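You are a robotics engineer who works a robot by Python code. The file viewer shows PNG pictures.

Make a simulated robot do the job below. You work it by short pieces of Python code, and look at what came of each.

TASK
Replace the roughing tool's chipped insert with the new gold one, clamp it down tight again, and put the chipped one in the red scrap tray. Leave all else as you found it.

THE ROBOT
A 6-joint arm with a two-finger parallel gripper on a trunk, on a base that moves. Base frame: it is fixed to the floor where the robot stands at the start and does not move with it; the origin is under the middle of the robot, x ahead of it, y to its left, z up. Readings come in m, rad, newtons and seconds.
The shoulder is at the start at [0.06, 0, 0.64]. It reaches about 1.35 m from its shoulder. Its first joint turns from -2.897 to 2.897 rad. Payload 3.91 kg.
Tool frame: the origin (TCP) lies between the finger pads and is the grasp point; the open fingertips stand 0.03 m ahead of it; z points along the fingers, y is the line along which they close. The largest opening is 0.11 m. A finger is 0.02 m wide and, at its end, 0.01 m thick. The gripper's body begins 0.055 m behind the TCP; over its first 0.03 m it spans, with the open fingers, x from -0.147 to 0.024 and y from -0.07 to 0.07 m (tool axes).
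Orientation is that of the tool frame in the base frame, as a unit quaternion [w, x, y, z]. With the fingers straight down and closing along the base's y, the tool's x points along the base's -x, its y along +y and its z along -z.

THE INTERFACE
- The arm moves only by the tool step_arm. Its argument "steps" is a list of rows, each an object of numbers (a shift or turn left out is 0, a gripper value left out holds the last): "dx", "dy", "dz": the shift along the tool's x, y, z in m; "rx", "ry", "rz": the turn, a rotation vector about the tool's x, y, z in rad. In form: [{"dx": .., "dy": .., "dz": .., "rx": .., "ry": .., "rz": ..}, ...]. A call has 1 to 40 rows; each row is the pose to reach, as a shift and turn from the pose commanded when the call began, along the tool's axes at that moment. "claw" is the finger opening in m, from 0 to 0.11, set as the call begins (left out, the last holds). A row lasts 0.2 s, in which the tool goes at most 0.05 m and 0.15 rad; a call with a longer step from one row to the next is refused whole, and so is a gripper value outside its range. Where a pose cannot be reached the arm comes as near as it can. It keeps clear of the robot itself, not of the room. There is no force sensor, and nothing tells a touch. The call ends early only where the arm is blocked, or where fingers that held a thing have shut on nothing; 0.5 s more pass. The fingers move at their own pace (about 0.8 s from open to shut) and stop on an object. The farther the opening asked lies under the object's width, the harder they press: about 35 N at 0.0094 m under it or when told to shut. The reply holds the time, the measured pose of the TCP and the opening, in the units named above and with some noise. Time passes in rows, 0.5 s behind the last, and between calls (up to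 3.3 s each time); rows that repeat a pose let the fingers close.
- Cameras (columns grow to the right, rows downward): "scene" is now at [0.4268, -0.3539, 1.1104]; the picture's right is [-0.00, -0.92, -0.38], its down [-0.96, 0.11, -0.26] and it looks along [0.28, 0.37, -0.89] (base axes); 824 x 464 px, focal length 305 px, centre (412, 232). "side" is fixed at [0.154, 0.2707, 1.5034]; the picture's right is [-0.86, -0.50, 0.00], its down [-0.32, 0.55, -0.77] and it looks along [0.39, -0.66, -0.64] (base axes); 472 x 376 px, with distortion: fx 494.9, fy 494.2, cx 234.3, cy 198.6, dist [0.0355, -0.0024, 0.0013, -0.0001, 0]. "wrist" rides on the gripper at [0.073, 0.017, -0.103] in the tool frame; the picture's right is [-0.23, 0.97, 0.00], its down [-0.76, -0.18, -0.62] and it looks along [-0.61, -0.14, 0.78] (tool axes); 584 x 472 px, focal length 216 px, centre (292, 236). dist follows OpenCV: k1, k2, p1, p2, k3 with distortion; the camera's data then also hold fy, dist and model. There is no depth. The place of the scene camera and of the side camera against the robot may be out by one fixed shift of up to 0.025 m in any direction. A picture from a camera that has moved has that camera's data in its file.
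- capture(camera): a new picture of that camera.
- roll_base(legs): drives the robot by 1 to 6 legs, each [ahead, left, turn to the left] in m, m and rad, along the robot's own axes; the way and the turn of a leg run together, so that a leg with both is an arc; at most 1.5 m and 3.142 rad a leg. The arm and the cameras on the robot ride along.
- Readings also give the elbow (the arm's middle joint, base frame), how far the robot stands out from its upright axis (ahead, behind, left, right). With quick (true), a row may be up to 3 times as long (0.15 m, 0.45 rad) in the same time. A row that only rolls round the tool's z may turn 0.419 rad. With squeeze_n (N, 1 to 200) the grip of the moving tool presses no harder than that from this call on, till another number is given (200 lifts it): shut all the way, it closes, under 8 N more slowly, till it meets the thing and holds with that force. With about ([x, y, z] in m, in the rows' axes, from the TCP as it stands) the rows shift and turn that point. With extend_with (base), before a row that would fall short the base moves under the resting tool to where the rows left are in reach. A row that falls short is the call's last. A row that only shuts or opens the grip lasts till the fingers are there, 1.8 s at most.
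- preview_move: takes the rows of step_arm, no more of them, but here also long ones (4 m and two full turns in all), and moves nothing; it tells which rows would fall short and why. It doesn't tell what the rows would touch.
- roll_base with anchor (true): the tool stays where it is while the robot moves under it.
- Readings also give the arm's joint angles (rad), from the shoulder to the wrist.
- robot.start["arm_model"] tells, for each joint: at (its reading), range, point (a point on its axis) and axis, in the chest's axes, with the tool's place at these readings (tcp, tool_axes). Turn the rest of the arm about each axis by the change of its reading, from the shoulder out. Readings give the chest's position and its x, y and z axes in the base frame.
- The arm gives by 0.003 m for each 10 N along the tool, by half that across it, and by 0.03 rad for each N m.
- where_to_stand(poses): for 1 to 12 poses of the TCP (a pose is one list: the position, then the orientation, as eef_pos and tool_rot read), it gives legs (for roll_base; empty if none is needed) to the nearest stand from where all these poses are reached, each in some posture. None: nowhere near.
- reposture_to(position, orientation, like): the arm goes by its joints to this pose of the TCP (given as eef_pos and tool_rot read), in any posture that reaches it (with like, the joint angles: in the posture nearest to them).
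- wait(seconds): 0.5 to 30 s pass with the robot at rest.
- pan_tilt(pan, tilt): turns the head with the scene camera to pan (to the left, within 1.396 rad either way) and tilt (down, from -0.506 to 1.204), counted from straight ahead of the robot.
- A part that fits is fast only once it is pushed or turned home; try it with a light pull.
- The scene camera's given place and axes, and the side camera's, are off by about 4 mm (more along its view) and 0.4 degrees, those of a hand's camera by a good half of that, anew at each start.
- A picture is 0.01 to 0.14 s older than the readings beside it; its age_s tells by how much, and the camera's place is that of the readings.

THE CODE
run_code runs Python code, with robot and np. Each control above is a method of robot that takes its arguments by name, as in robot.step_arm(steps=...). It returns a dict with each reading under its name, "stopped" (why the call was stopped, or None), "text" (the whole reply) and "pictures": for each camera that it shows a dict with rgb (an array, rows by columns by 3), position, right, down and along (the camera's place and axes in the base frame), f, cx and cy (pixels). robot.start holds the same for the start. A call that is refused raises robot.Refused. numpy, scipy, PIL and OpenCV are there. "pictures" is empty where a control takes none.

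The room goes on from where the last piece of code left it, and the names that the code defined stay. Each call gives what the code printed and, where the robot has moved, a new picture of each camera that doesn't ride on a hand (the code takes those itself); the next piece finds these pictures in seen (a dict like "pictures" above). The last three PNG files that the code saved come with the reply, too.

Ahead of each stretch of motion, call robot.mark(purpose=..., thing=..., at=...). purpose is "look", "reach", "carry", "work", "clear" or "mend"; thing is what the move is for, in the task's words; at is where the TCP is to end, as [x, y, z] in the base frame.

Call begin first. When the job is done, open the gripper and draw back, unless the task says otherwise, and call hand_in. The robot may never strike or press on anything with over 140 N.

Request:
begin()

```text
The code runs in /workdir/runs/start0.
time_s: 0.0
eef_pos: [0.2847, -0.3937, 1.0777]
tool_rot: [0.0, -0.001, 1.0, 0.001]
width: 0.1099
joint angles: [1.052, -0.237, 0.0, 1.789, 0.0, 1.588, -1.052]
elbow: [0.015, 0.0811, 1.2275]
robot x, y, heading: [0.002, 0.0045, -0.001]
stands out: [0.434, 0.305, 0.305, 0.464]
chest position: [0.0613, -0.0014, 0.6398]
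chest axes: [[1.0, 0.0, -0.0014], [0.0, 1.0, 0.0008], [0.0014, -0.0008, 1.0]]
head pan, tilt: [0.389, -0.283]
at 0 s; pictures: scene, side
```

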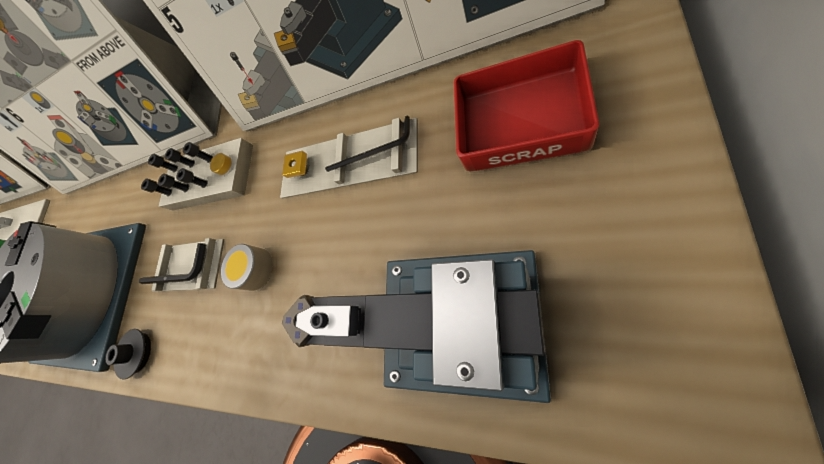

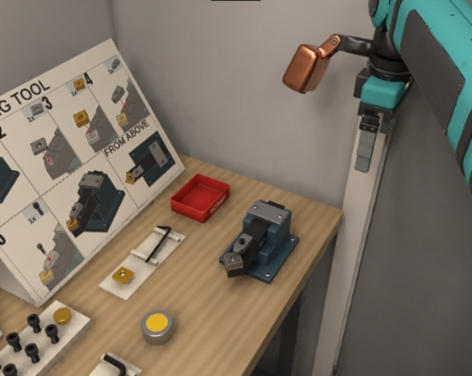

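```python
from PIL import Image
import numpy as np
s=robot.start
for k,v in s.items():
    if k not in('pictures',): print(k,':',v)
for k,p in s['pictures'].items():
    print(k,{a:b for a,b in p.items() if a!='rgb'},p['rgb'].shape)
def save(p,name,box=None,sc=2):
    im=Image.fromarray(p['rgb'] if isinstance(p,dict) else p)
    if box: im=im.crop(box)
    im=im.resize((int(im.width*sc),int(im.height*sc)),Image.LANCZOS)
    im.save(name)
w=robot.capture(camera='wrist')
print(w.keys())
wp=w['pictures']['wrist']
print({a:b for a,b in wp.items() if a!='rgb'})
save(s['pictures']['scene'],'a.png',sc=2)
save(s['pictures']['side'],'b.png',sc=3)
save(wp,'c.png',sc=2)
```

```text
stopped : None
text : time_s: 0.0
eef_pos: [0.2847, -0.3937, 1.0777]
tool_rot: [0.0, -0.001, 1.0, 0.001]
width: 0.1099
joint angles: [1.052, -0.237, 0.0, 1.789, 0.0, 1.588, -1.052]
elbow: [0.015, 0.0811, 1.2275]
robot x, y, heading: [0.002, 0.0045, -0.001]
stands out: [0.434, 0.305, 0.305, 0.464]
chest position: [0.0613, -0.0014, 0.6398]
chest axes: [[1.0, 0.0, -0.0014], [0.0, 1.0, 0.0008], [0.0014, -0.0008, 1.0]]
head pan, tilt: [0.389, -0.283]
time_s : 0.0
eef_pos : [0.2847, -0.3937, 1.0777]
tool_rot : [0.0, -0.001, 1.0, 0.001]
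width : 0.1099
joint angles : [1.052, -0.237, 0.0, 1.789, 0.0, 1.588, -1.052]
elbow : [0.015, 0.0811, 1.2275]
robot x, y, heading : [0.002, 0.0045, -0.001]
stands out : [0.434, 0.305, 0.305, 0.464]
chest position : [0.0613, -0.0014, 0.6398]
chest axes : [[1.0, 0.0, -0.0014], [0.0, 1.0, 0.0008], [0.0014, -0.0008, 1.0]]
head pan, tilt : [0.389, -0.283]
arm_model : {'at': [1.05296, -0.23719, 0.0, 1.78931, 0.00052, 1.58877, -1.05261], 'range': [[-2.86234, 2.86234], [-1.46608, 2.05949], [0.0, 0.0], [0.03491, 2.56563], [-2.86234, 2.86234], [-2.00713, 2.00713], [-3.00197, 3.00197]], 'point': [[-0.0007, 0.0004, -0.1494], [-0.0009, 0.0005, 0.0006], [-0.0218, 0.037, 0.1734], [-0.0484, 0.083, 0.5875], [0.0377, -0.0684, 0.6373], [0.2219, -0.3916, 0.6448], [0.222, -0.3917, 0.5748]], 'axis': [[0.0014, -0.0008, -1.0], [0.8689, 0.495, 0.0008], [0.0, 0.0, 0.0], [0.8689, 0.495, 0.0008], [0.4949, -0.8687, 0.0201], [0.8689, 0.495, 0.0013], [0.0021, -0.0011, -1.0]], 'slides': [False, False, False, False, False, False, False], 'tcp': [0.2223, -0.3918, 0.4398], 'tool_axes': [[-1.0, 0.0004, -0.0021], [0.0004, 1.0, -0.0011], [0.0021, -0.0011, -1.0]]}
scene {'position': array([ 0.4268, -0.3539,  1.1104]), 'right': array([-6.000e-04, -9.249e-01, -3.803e-01]), 'down': array([-0.9604,  0.1065, -0.2575]), 'along': array([ 0.2787,  0.3651, -0.8883]), 'f': 304.6, 'cx': 412.0, 'cy': 232.0, 'age_s': 0.039} (464, 824, 3)
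wrist {'position': array([ 0.2115, -0.3775,  1.1795]), 'right': array([ 2.264e-01,  9.741e-01, -6.000e-04]), 'down': array([ 0.7623, -0.1768,  0.6226]), 'along': array([ 0.6063, -0.1414, -0.7825]), 'f': 215.9, 'cx': 292.0, 'cy': 236.0, 'age_s': 0.032} (472, 584, 3)
side {'position': array([0.154 , 0.2707, 1.5034]), 'right': array([-0.8649, -0.5019,  0.    ]), 'down': array([-0.3216,  0.5543, -0.7677]), 'along': array([ 0.3853, -0.664 , -0.6408]), 'f': 494.9, 'cx': 234.3, 'cy': 198.6, 'fy': 494.2, 'dist': array([ 0.0355, -0.0024,  0.0013, -0.0001,  0.    ]), 'model': 'radial', 'age_s': 0.028} (376, 472, 3)
dict_keys(['stopped', 'text', 'taken', 'pictures'])
{'position': array([ 0.2115, -0.3775,  1.1795]), 'right': array([ 2.264e-01,  9.741e-01, -6.000e-04]), 'down': array([ 0.7623, -0.1768,  0.6226]), 'along': array([ 0.6063, -0.1414, -0.7825]), 'f': 215.9, 'cx': 292.0, 'cy': 236.0, 'age_s': 0.032}
at 0 s; pictures: a.png, b.png, c.png
```

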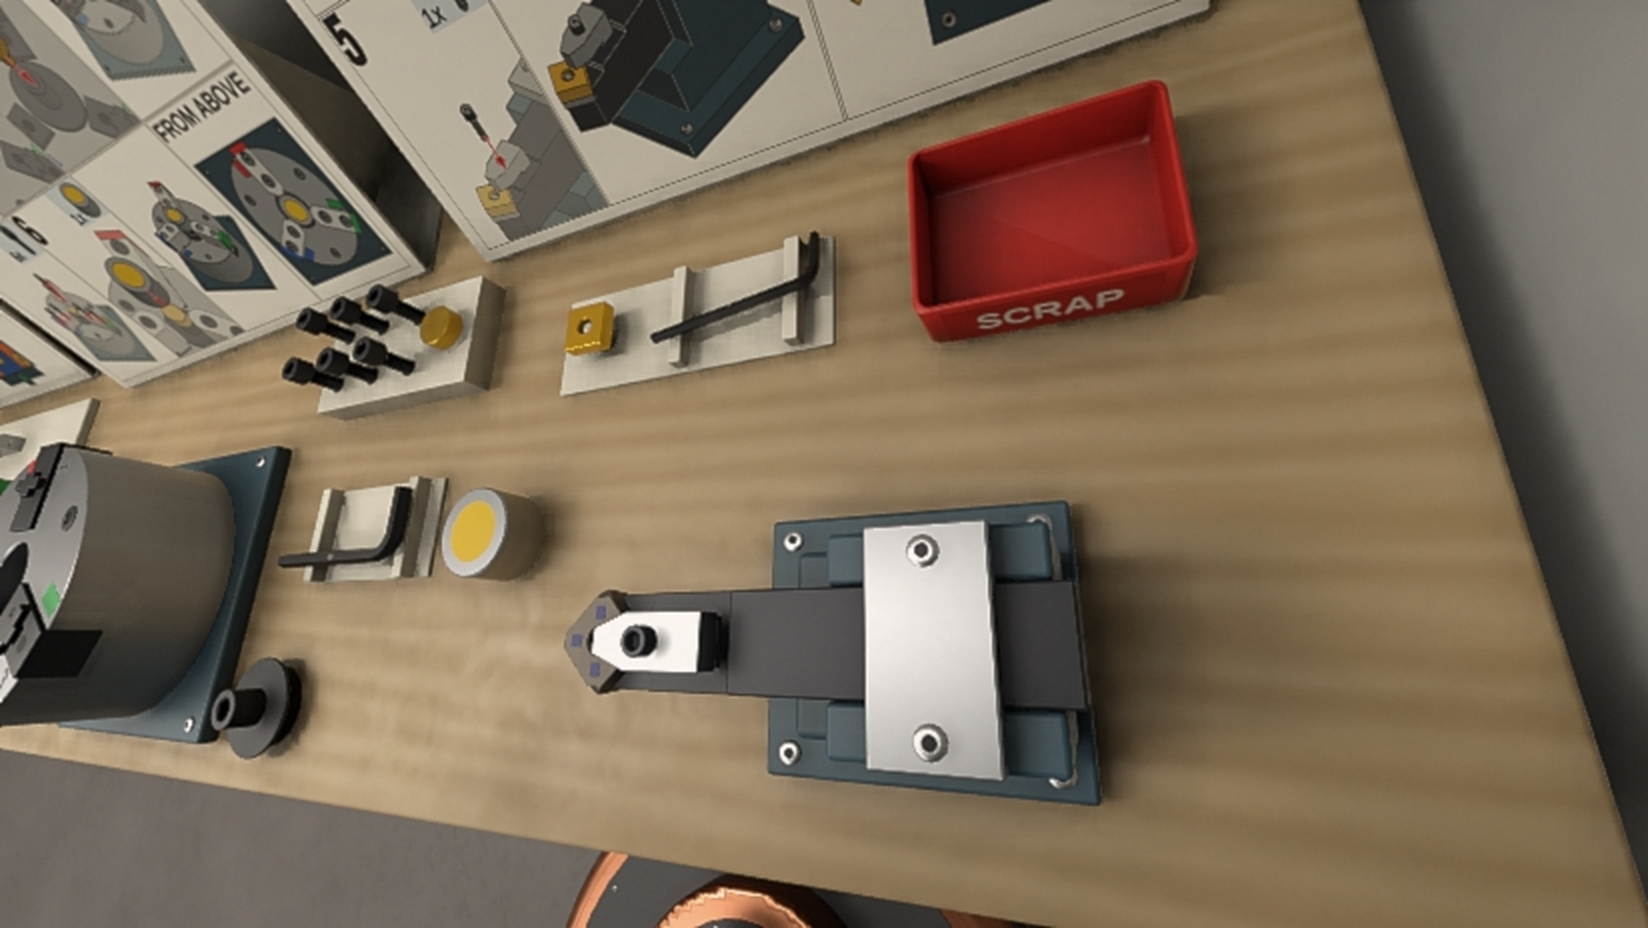

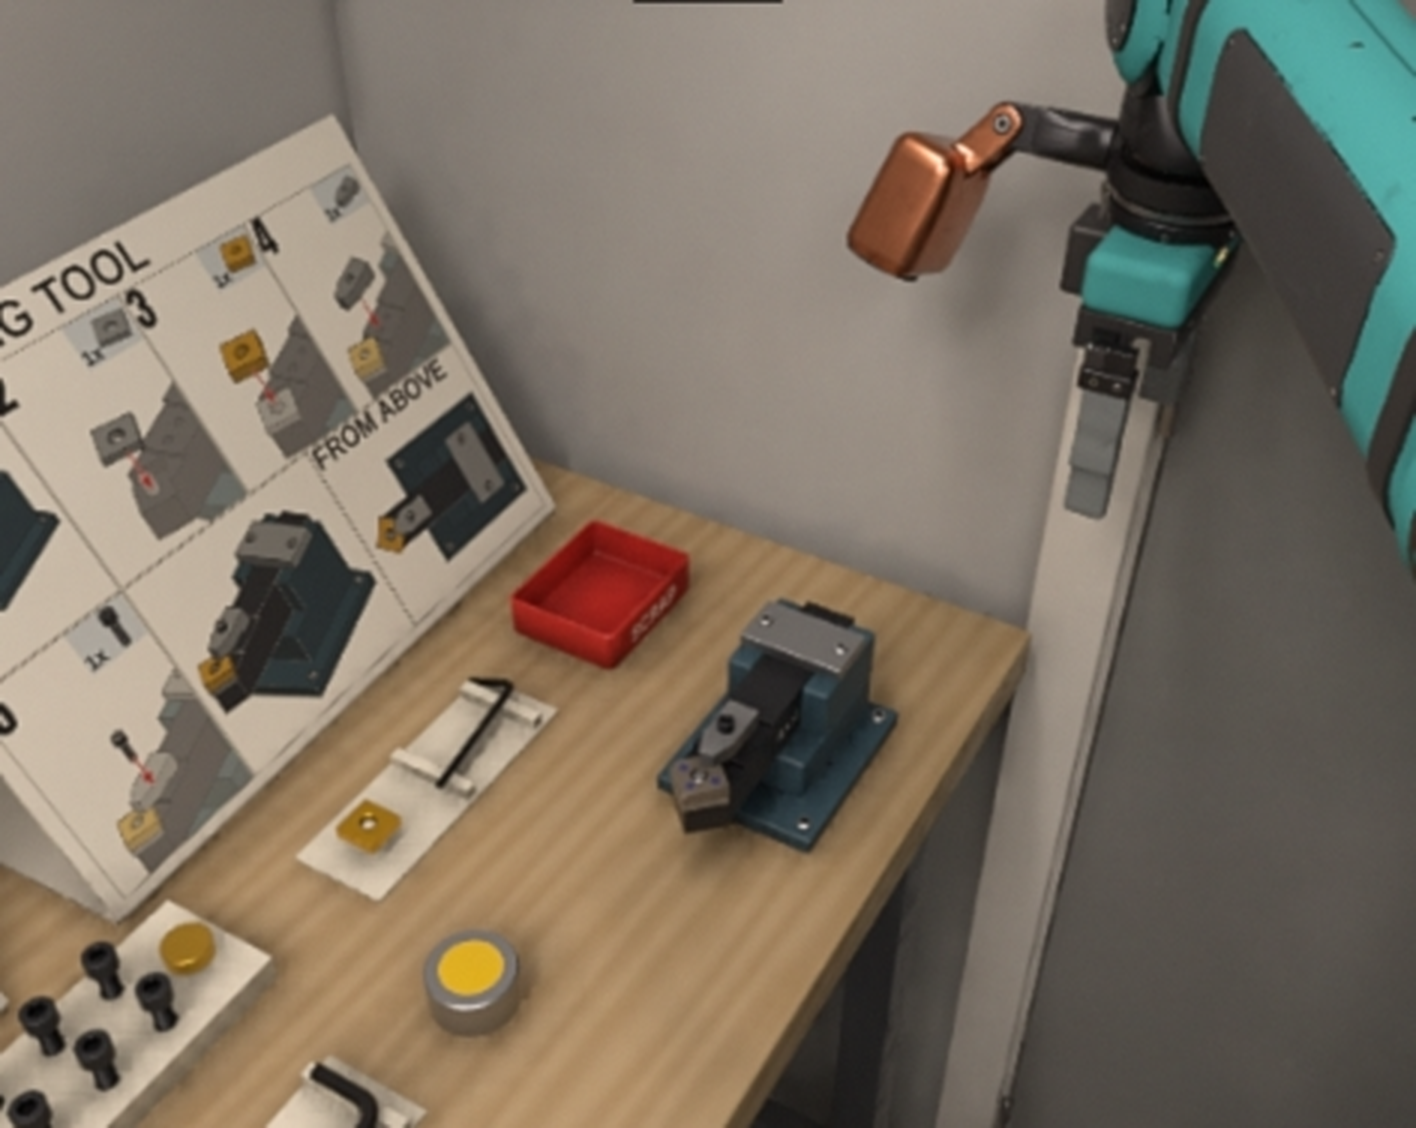

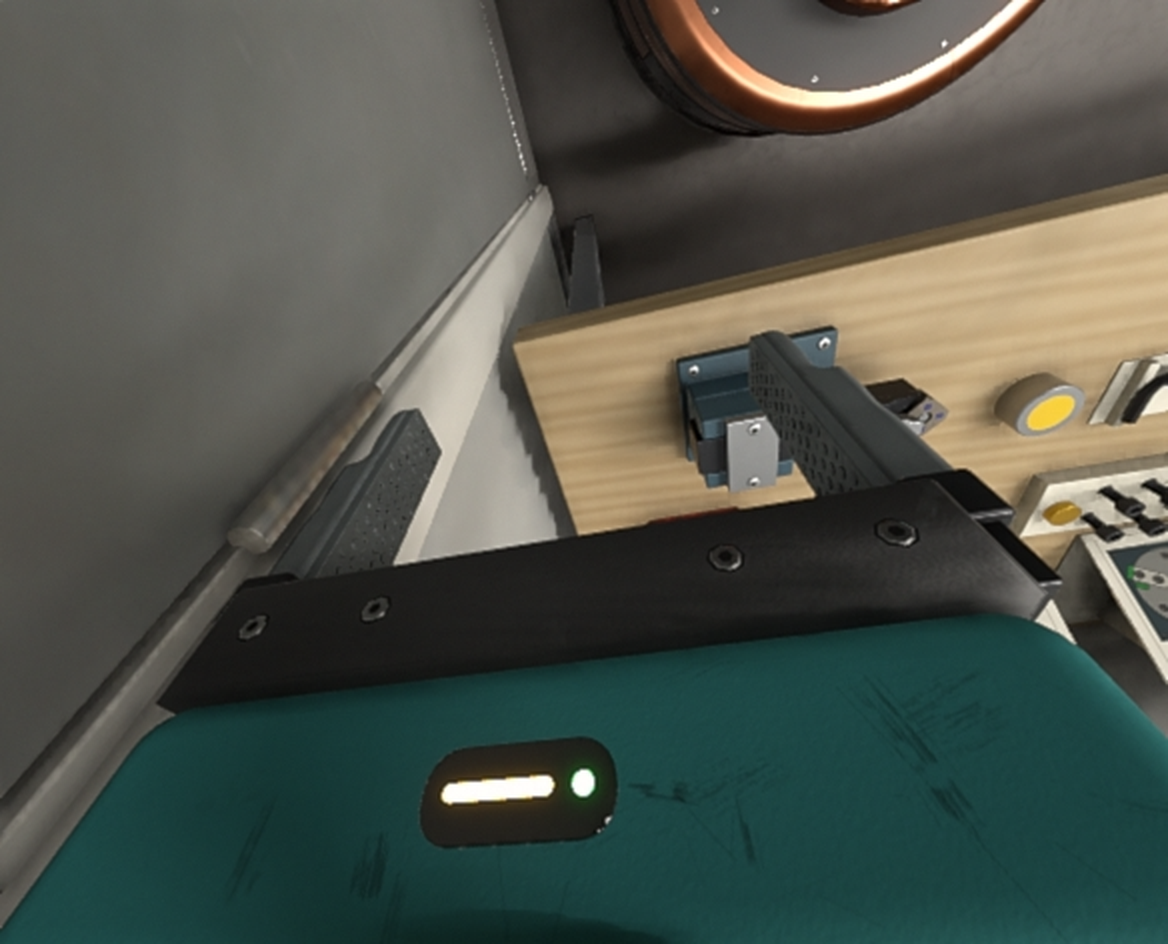

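```python
import cv2
from scipy.spatial.transform import Rotation as Rot
def cap(cam,n=1):
    ps=[robot.capture(camera=cam)['pictures'][cam] for _ in range(n)]
    p=dict(ps[-1]); 
    if n>1:
        p['rgb']=np.clip(np.mean([q['rgb'].astype(float) for q in ps],0)+0.5,0,255).astype(np.uint8)
        for k in('position','right','down','along'): p[k]=np.mean([q[k] for q in ps],0)
    return p
def Kmat(p): return np.array([[p['f'],0,p['cx']],[0,p.get('fy',p['f']),p['cy']],[0,0,1.]])
def ray(p,uv):
    if 'dist' in p:
        x,y=cv2.undistortPoints(np.array([[uv]],float),Kmat(p),np.array(p['dist'])).ravel()
    else:
        x,y=(uv[0]-p['cx'])/p['f'],(uv[1]-p['cy'])/p['f']
    d=x*np.array(p['right'])+y*np.array(p['down'])+np.array(p['along'])
    return np.array(p['position'],float),d/np.linalg.norm(d)
def proj(p,X):
    d=np.array(X,float)-p['position']
    c=np.array([d@p['right'],d@p['down'],d@p['along']])
    if 'dist' in p:
        return cv2.projectPoints(c.reshape(1,3),np.zeros(3),np.zeros(3),Kmat(p),np.array(p['dist']))[0].ravel()
    return np.array([p['cx']+p['f']*c[0]/c[2],p['cy']+p['f']*c[1]/c[2]])
def onz(p,uv,z):
    o,d=ray(p,uv); return o+d*(z-o[2])/d[2]
def tri(obs):
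    A=np.zeros((3,3));b=np.zeros(3);rs=[ray(p,uv) for p,uv in obs]
    for o,d in rs:
        M=np.eye(3)-np.outer(d,d);A+=M;b+=M@o
    X=np.linalg.solve(A,b)
    return X,[round(float(np.linalg.norm(np.cross(X-o,d))),4) for o,d in rs]
from PIL import ImageDraw
def zoom(p,name,box,sc=8,step=10,pts=None,gamma=1.0):
    a=p['rgb'] if isinstance(p,dict) else p
    if gamma!=1.0: a=(255*(a/255.)**gamma).astype(np.uint8)
    im=Image.fromarray(a).crop(box); im=im.resize((im.width*sc,im.height*sc),Image.BICUBIC)
    d=ImageDraw.Draw(im)
    for u in range((box[0]+step-1)//step*step,box[2],step):
        x=(u-box[0]+0.5)*sc; d.line([(x,0),(x,8)],fill=(0,255,0)); d.text((x+2,8),str(u),fill=(0,255,0))
    for v in range((box[1]+step-1)//step*step,box[3],step):
        y=(v-box[1]+0.5)*sc; d.line([(0,y),(8,y)],fill=(0,255,0)); d.text((10,y-5),str(v),fill=(0,255,0))
    if pts is not None:
        for u,v in pts:
            x=(u-box[0]+0.5)*sc;y=(v-box[1]+0.5)*sc
            d.line([(x-4,y),(x+4,y)],fill=(255,0,255));d.line([(x,y-4),(x,y+4)],fill=(255,0,255))
    im.save(name)
np.set_printoptions(precision=4,suppress=True)
S0=cap('scene',6);D0=cap('side',6);W0=cap('wrist',4)
zoom(S0,'a.png',(270,275,390,365),10,gamma=0.7)
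zoom(S0,'b.png',(270,105,430,205),8,gamma=0.8)
zoom(D0,'c.png',(205,190,305,290),10,gamma=0.7)
```

```text
at 0 s; pictures: a.png, b.png, c.png
```

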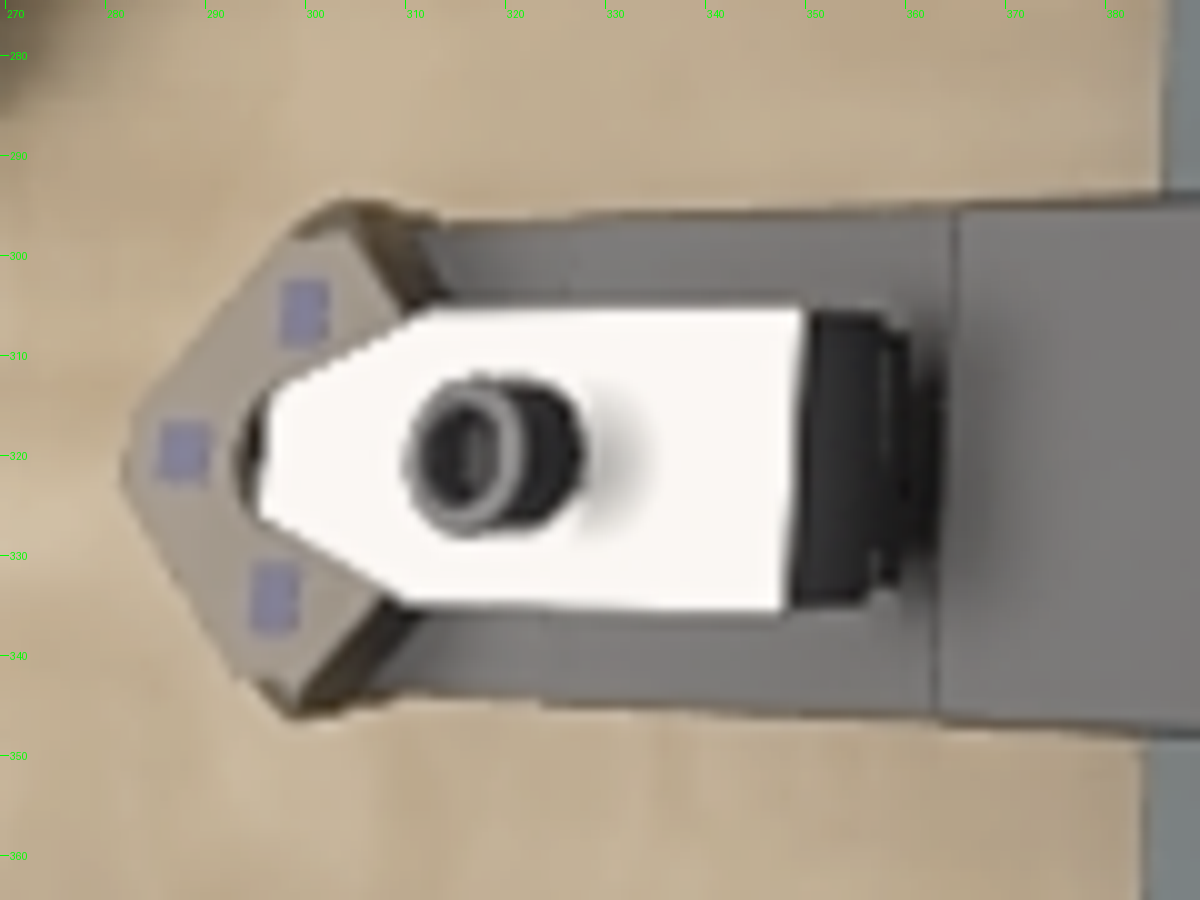

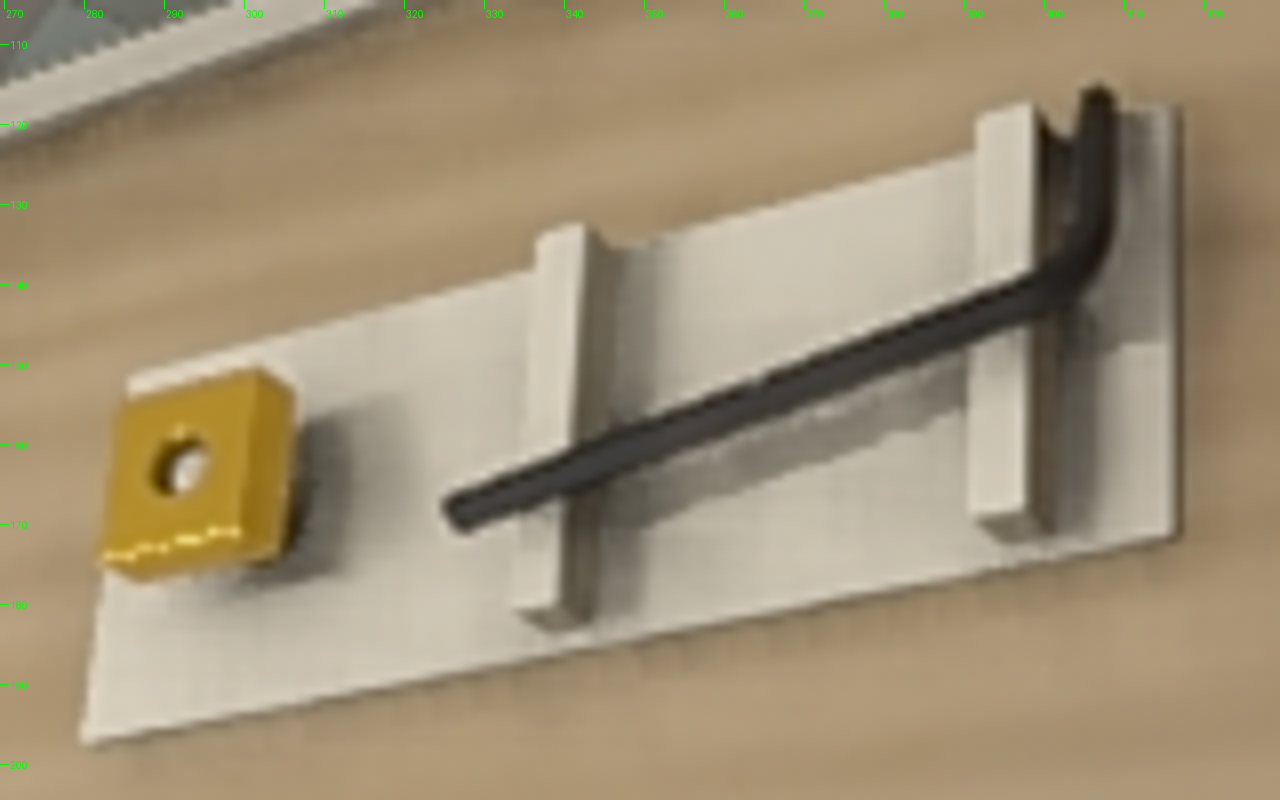

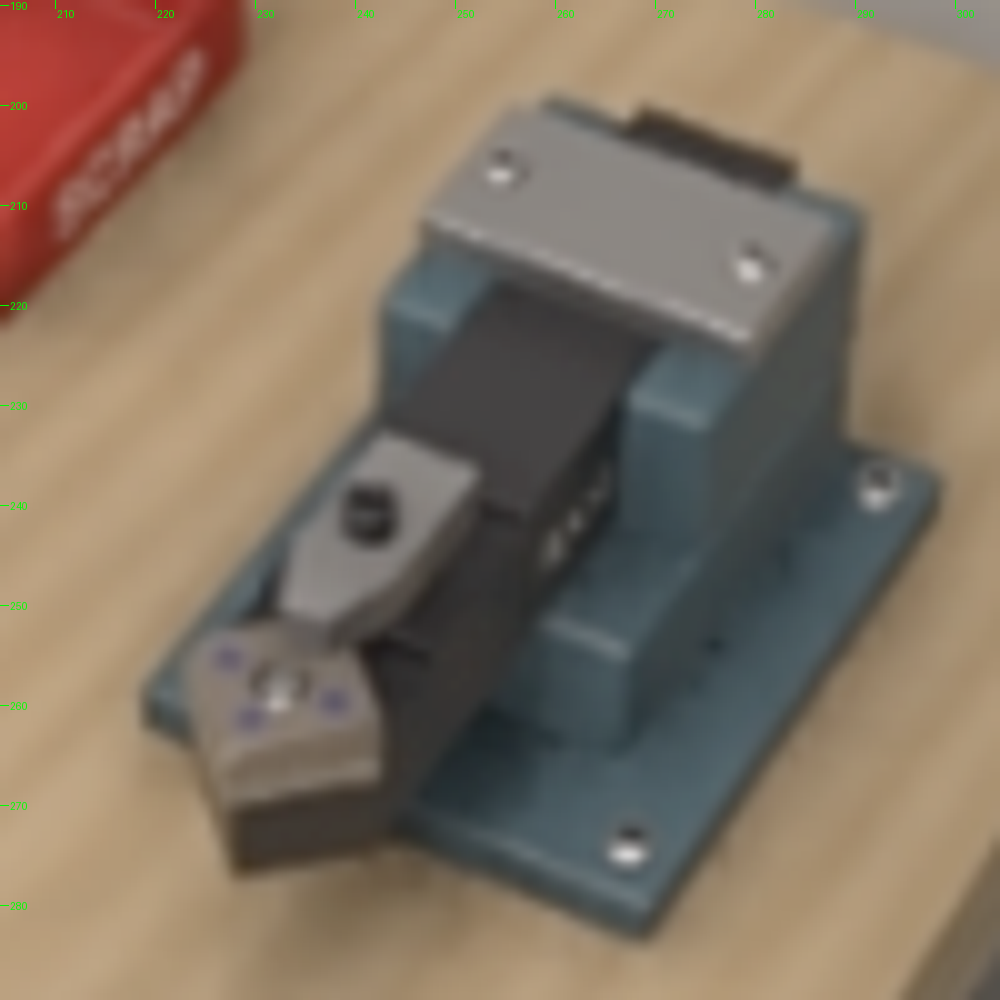

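```python
zoom(D0,'a.png',(0,30,190,200),6,step=20)
zoom(D0,'b.png',(0,150,190,320),6,step=20)
zoom(S0,'c.png',(140,0,440,140),5,step=20)
```

```text
at 0 s; pictures: a.png, b.png, c.png
```

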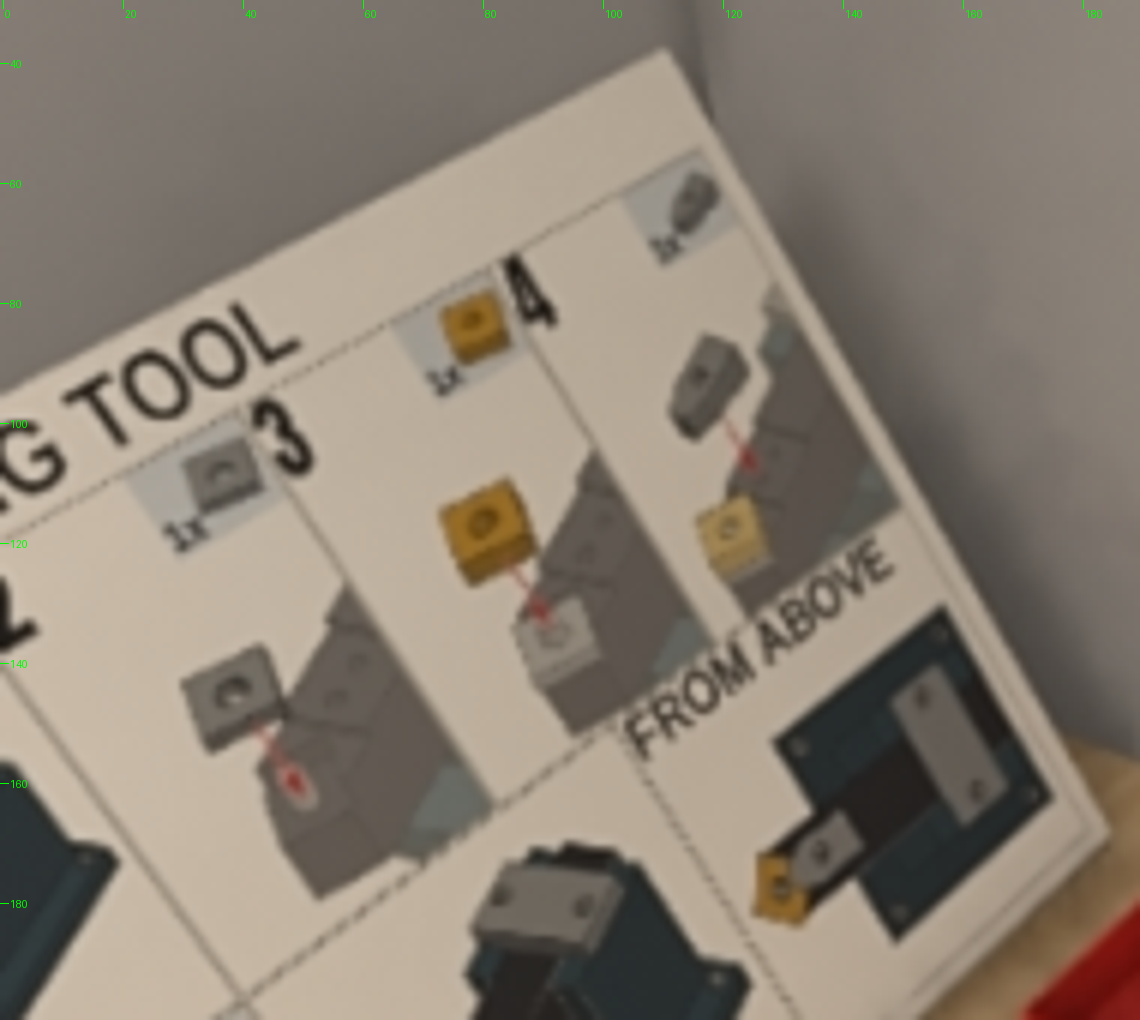

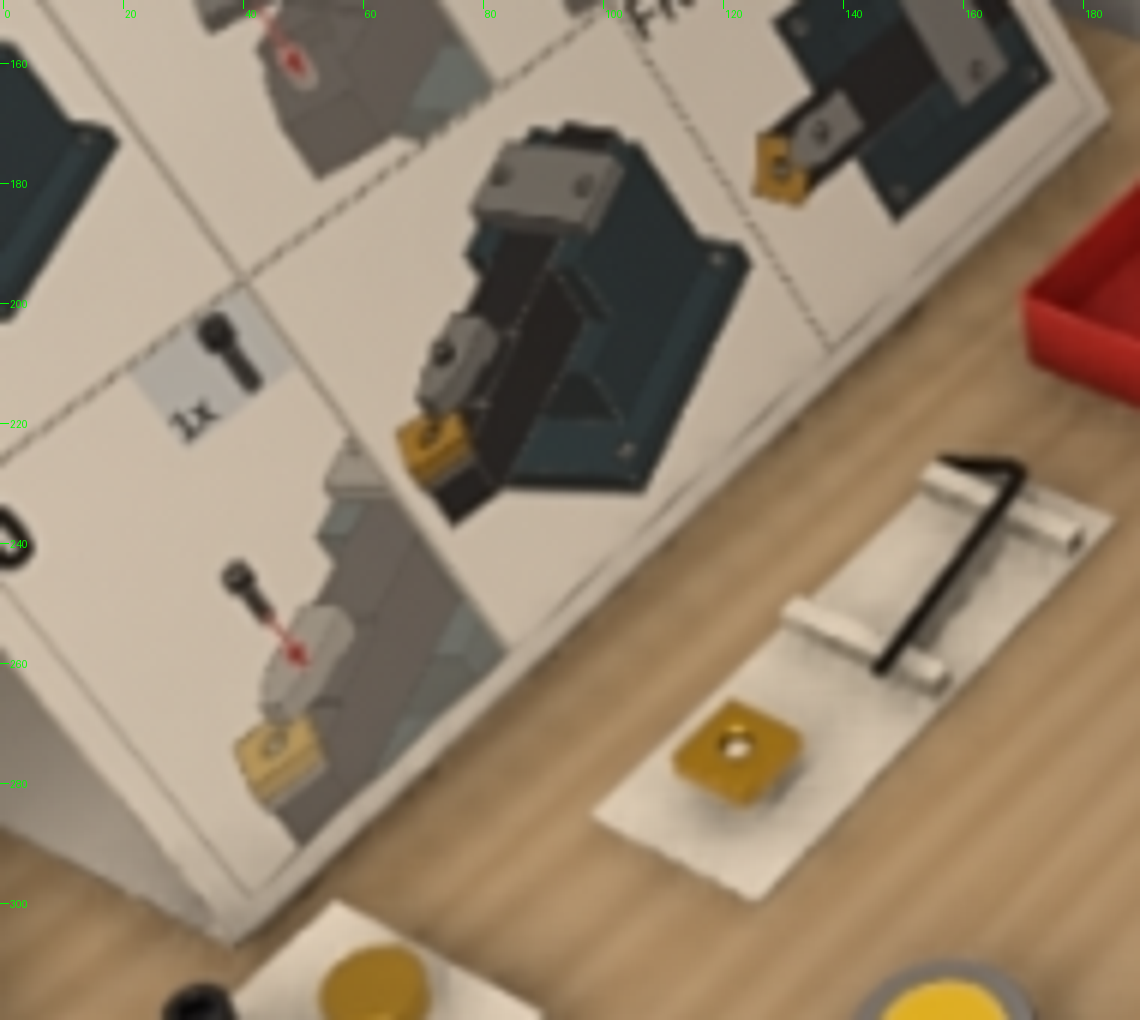

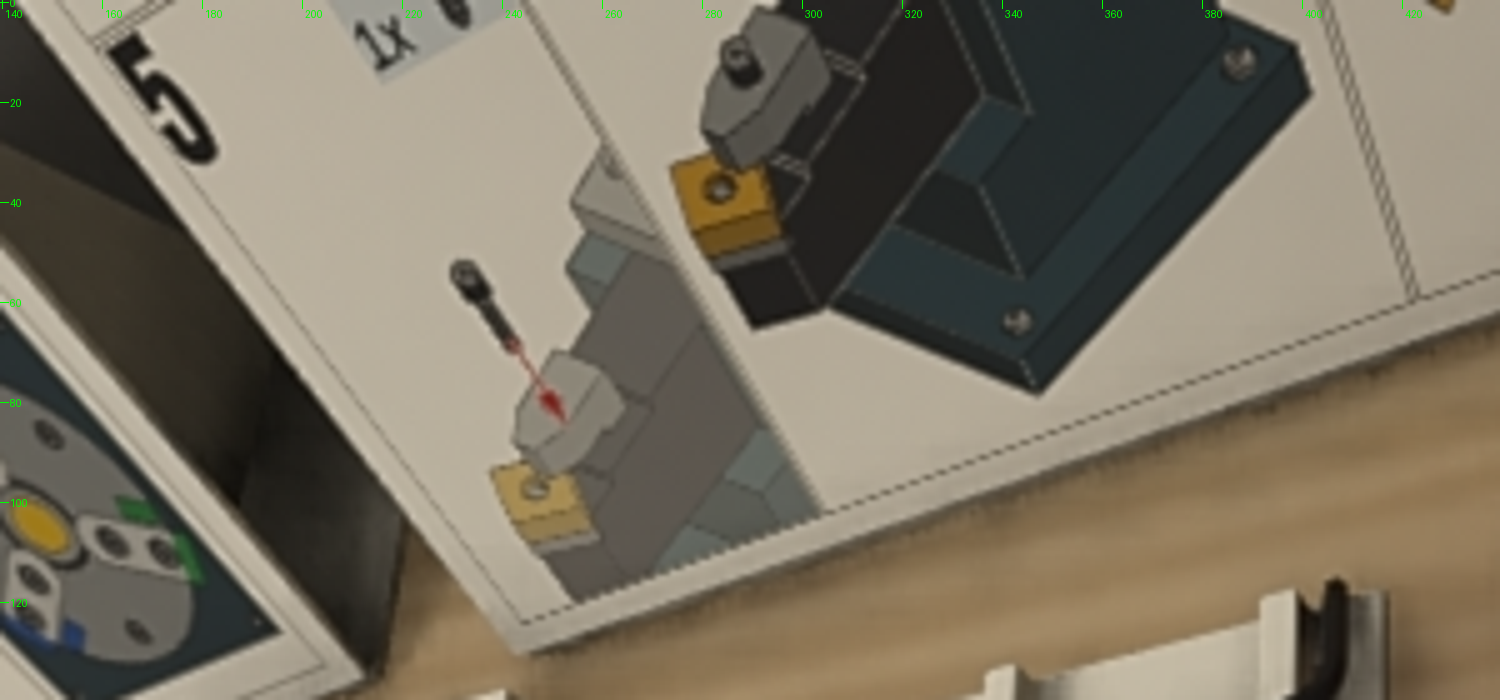

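```python
zoom(W0,'a.png',(330,150,584,290),6,step=10)
zoom(S0,'b.png',(370,240,560,410),6,step=10)
zoom(S0,'c.png',(125,130,290,300),6,step=10)
```

```text
at 0 s; pictures: a.png, b.png, c.png
```

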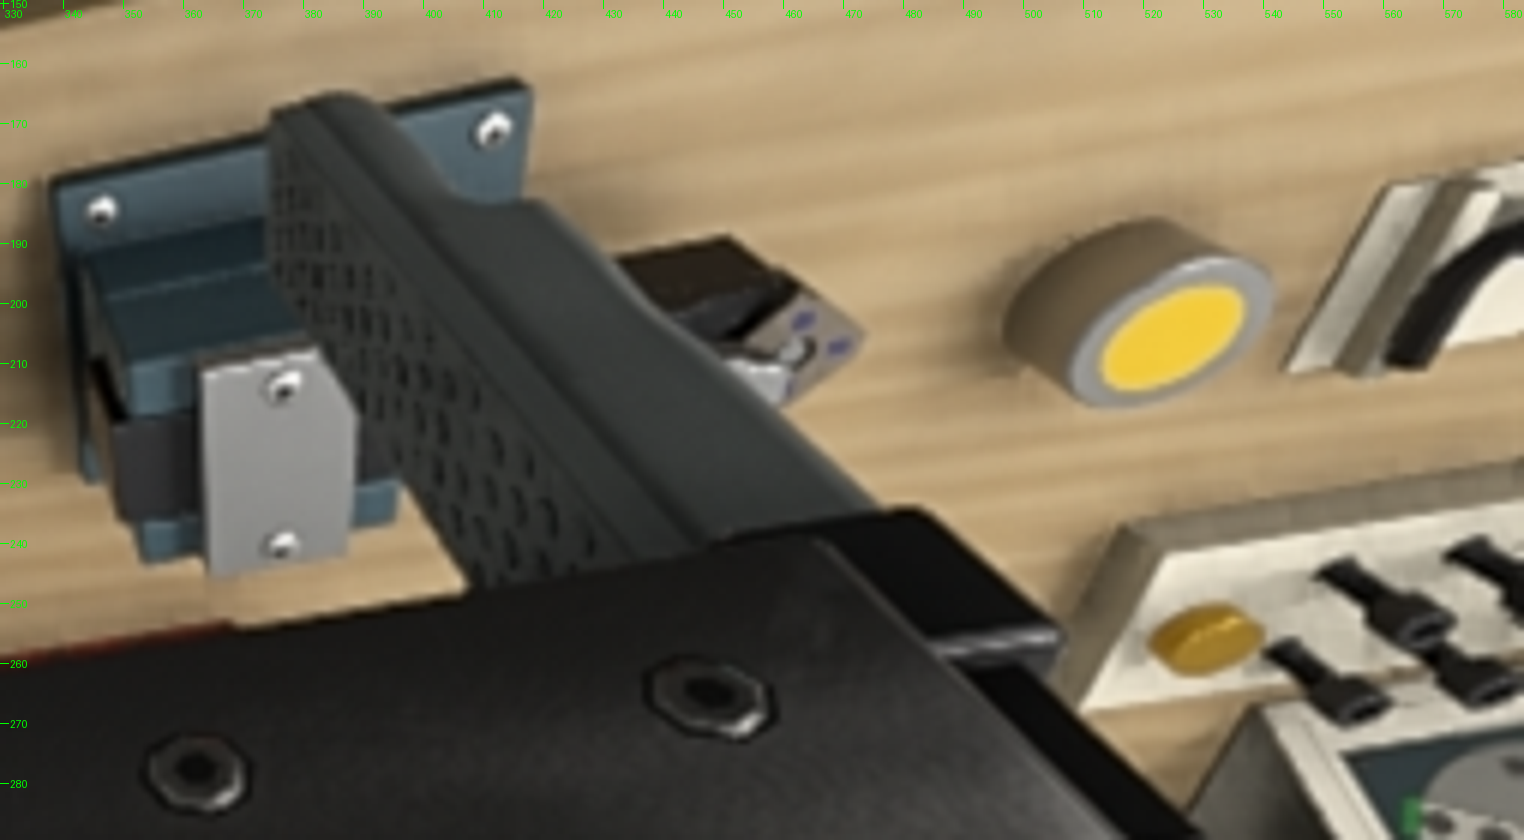

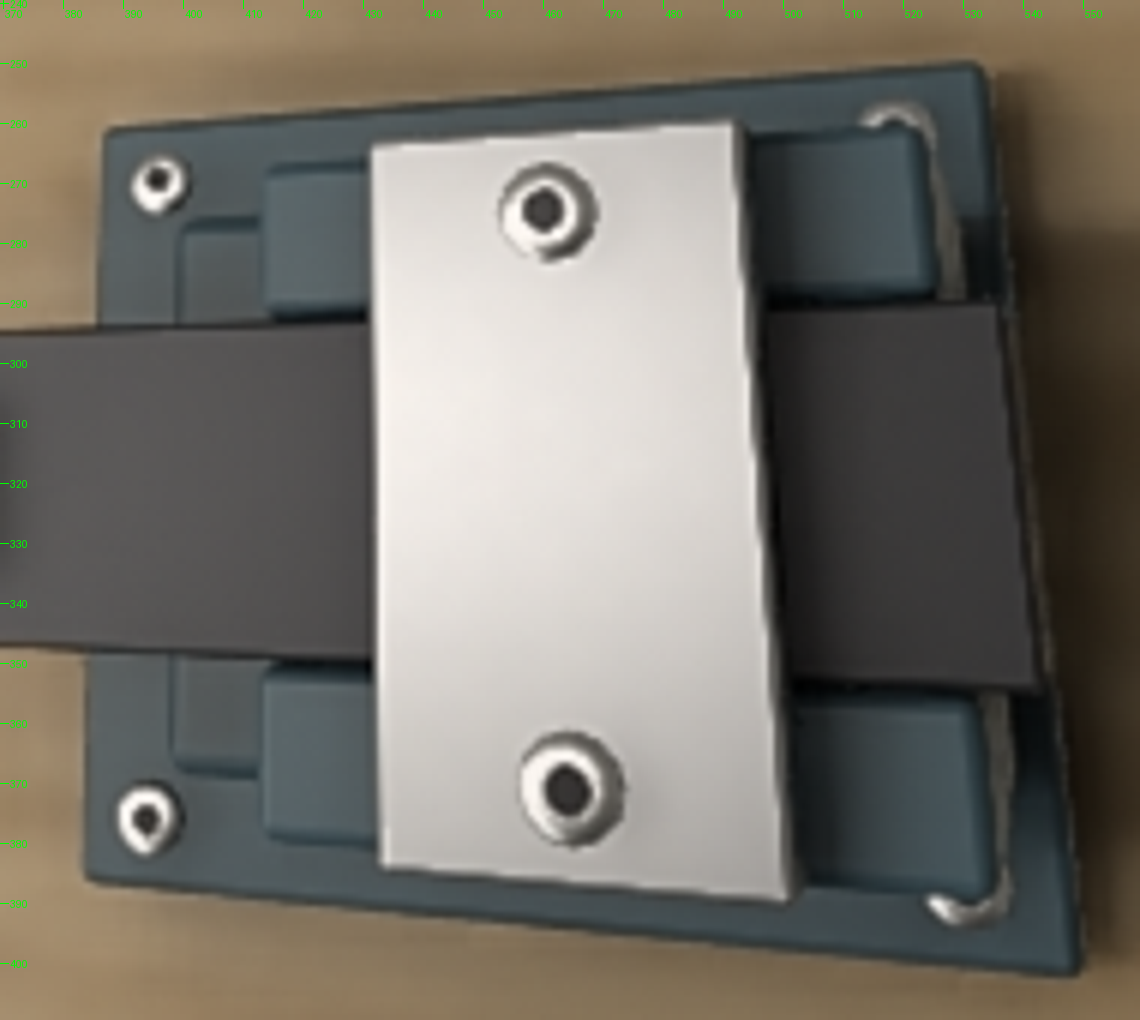

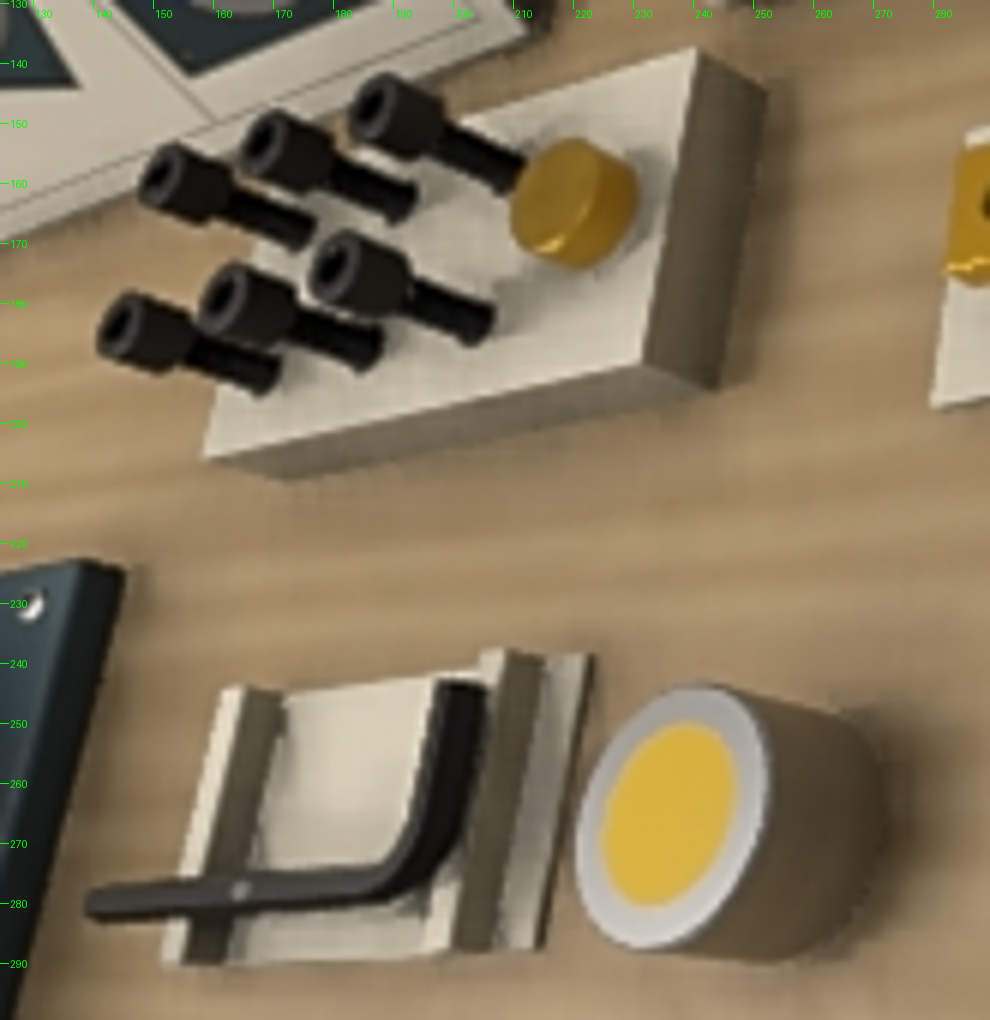

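```python
F={'tpn':((464,371),(278.3,215.5),(376.5,214.2)),
'tpf':((460,274.3),(254,205.8),(376.5,240.8)),
'bnl':((394,375.8),(267.3,273),(411.7,171.8)),
'yel':((236.2,265.2),(156.8,322.3),(525,205.7)),
'gold':((217,162),(62.3,314.3),(532,257)),
'pt':((287.9,319.7),(229.5,261.3),(469.3,207.1)),
'pn':((297,334.1),(238,259.7),(463.5,202.8))}
for k,(a,b,c) in F.items():
    print(k,'SD',*tri([(S0,a),(D0,b)]),'SW',*tri([(S0,a),(W0,c)]),'DW',*tri([(D0,b),(W0,c)]))
for k,(a,b) in {'screw':((315.8,320.2),(241.5,239.8)),'ins':((291.6,162.5),(122,273.3)),'keyend':((326,168.5),(146,261)),'keyshort':((406.5,116),(156,226)),'mat_c':((279.5,197.3),(125.8,300)),'mat_d':((416,171.5),(185,236))}.items():
    print(k,*tri([(S0,a),(D0,b)]))
```

```text
tpn SD [ 0.4033 -0.3124  0.9403] [0.002, 0.002] SW [ 0.3984 -0.3043  0.9231] [0.0047, 0.0047] DW [ 0.396  -0.3048  0.9408] [0.0083, 0.0083]
tpf SD [ 0.4525 -0.3132  0.9402] [0.0006, 0.0006] SW [ 0.4553 -0.3021  0.9155] [0.0053, 0.0053] DW [ 0.4433 -0.3047  0.9413] [0.0085, 0.0085]
bnl SD [ 0.3858 -0.2409  0.8738] [0.0009, 0.0009] SW [ 0.3811 -0.2284  0.8532] [0.0027, 0.0027] DW [ 0.378  -0.2354  0.8761] [0.0073, 0.0073]
yel SD [ 0.4818 -0.0614  0.886 ] [0.0012, 0.0012] SW [ 0.4889 -0.028   0.8576] [0.0027, 0.0027] DW [ 0.4726 -0.0584  0.8851] [0.0075, 0.0075]
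gold SD [ 0.6139 -0.0018  0.8882] [0.0019, 0.0019] SW [0.6438 0.0517 0.85  ] [0.0051, 0.0051] DW [0.6027 0.0024 0.8864] [0.0084, 0.0084]
pt SD [ 0.427  -0.1843  0.933 ] [0.0003, 0.0003] SW [ 0.4272 -0.1636  0.9098] [0.0012, 0.0012] DW [ 0.4187 -0.1806  0.9319] [0.0079, 0.0079]
pn SD [ 0.4173 -0.194   0.933 ] [0.0003, 0.0003] SW [ 0.4164 -0.175   0.911 ] [0.0008, 0.0008] DW [ 0.4091 -0.1902  0.9322] [0.0076, 0.0076]
screw [ 0.4267 -0.2217  0.9483] [0.0002, 0.0002]
ins [ 0.5945 -0.1147  0.8798] [0.0012, 0.0012]
keyend [ 0.58   -0.1595  0.8756] [0.0012, 0.0012]
keyshort [ 0.6266 -0.2474  0.8653] [0.0014, 0.0014]
mat_c [ 0.5644 -0.0843  0.8621] [0.0013, 0.0013]
mat_d [ 0.5656 -0.2556  0.8607] [0.0004, 0.0004]
at 0 s; pictures: none, as the robot has not moved
```

```python
from scipy.optimize import least_squares
XS={k:tri([(S0,a),(D0,b)])[0] for k,(a,b,c) in F.items()}
r=least_squares(lambda s:np.concatenate([proj(W0,XS[k]+s)-0.5-F[k][2] for k in F]),np.zeros(3))
print(r.x,r.fun)
J=r.jac;print(np.sqrt(np.diag(np.linalg.inv(J.T@J))))
sh=r.x
tcp=np.array(s['eef_pos'])
pts=[proj(D0,tcp+np.array(d)-sh) for d in [(0.01,0.055,-0.03),(-0.01,0.055,-0.03),(0.01,0.065,-0.03),(-0.01,0.065,-0.03),(0.01,-0.055,-0.03),(-0.01,-0.055,-0.03)]]+[proj(D0,S0['position'])]
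zoom(D0,'a.png',(270,10,440,190),6,pts=pts)
```

```text
[-0.008   0.0123 -0.0118] [ 0.1703 -0.4132 -0.8073 -0.2209  0.0785 -0.2756 -0.4912  0.1902 -1.0613
  0.6825  0.7947  0.2854  0.8576 -0.0612]
[0.0014 0.0013 0.0017]
at 0 s; pictures: a.png
```

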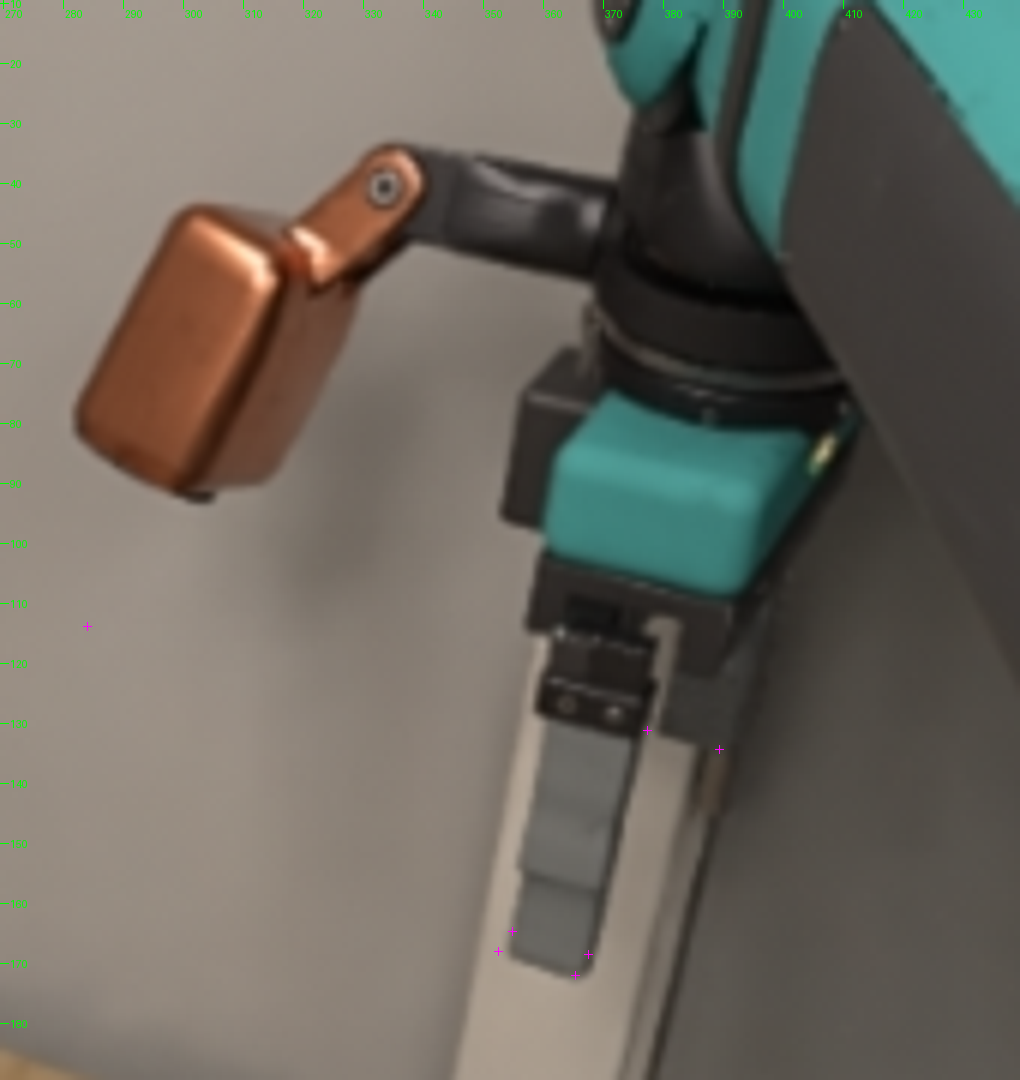

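```python
S0=cap('scene',12);D0=cap('side',12);W0=cap('wrist',8)
zoom(D0,'a.png',(95,215,195,305),11,step=10,gamma=0.8)
zoom(S0,'b.png',(315,105,425,190),12,step=10,gamma=0.5)
zoom(W0,'c.png',(110,150,480,310),4,step=20,gamma=0.7)
```

```text
at 0 s; pictures: a.png, b.png, c.png
```

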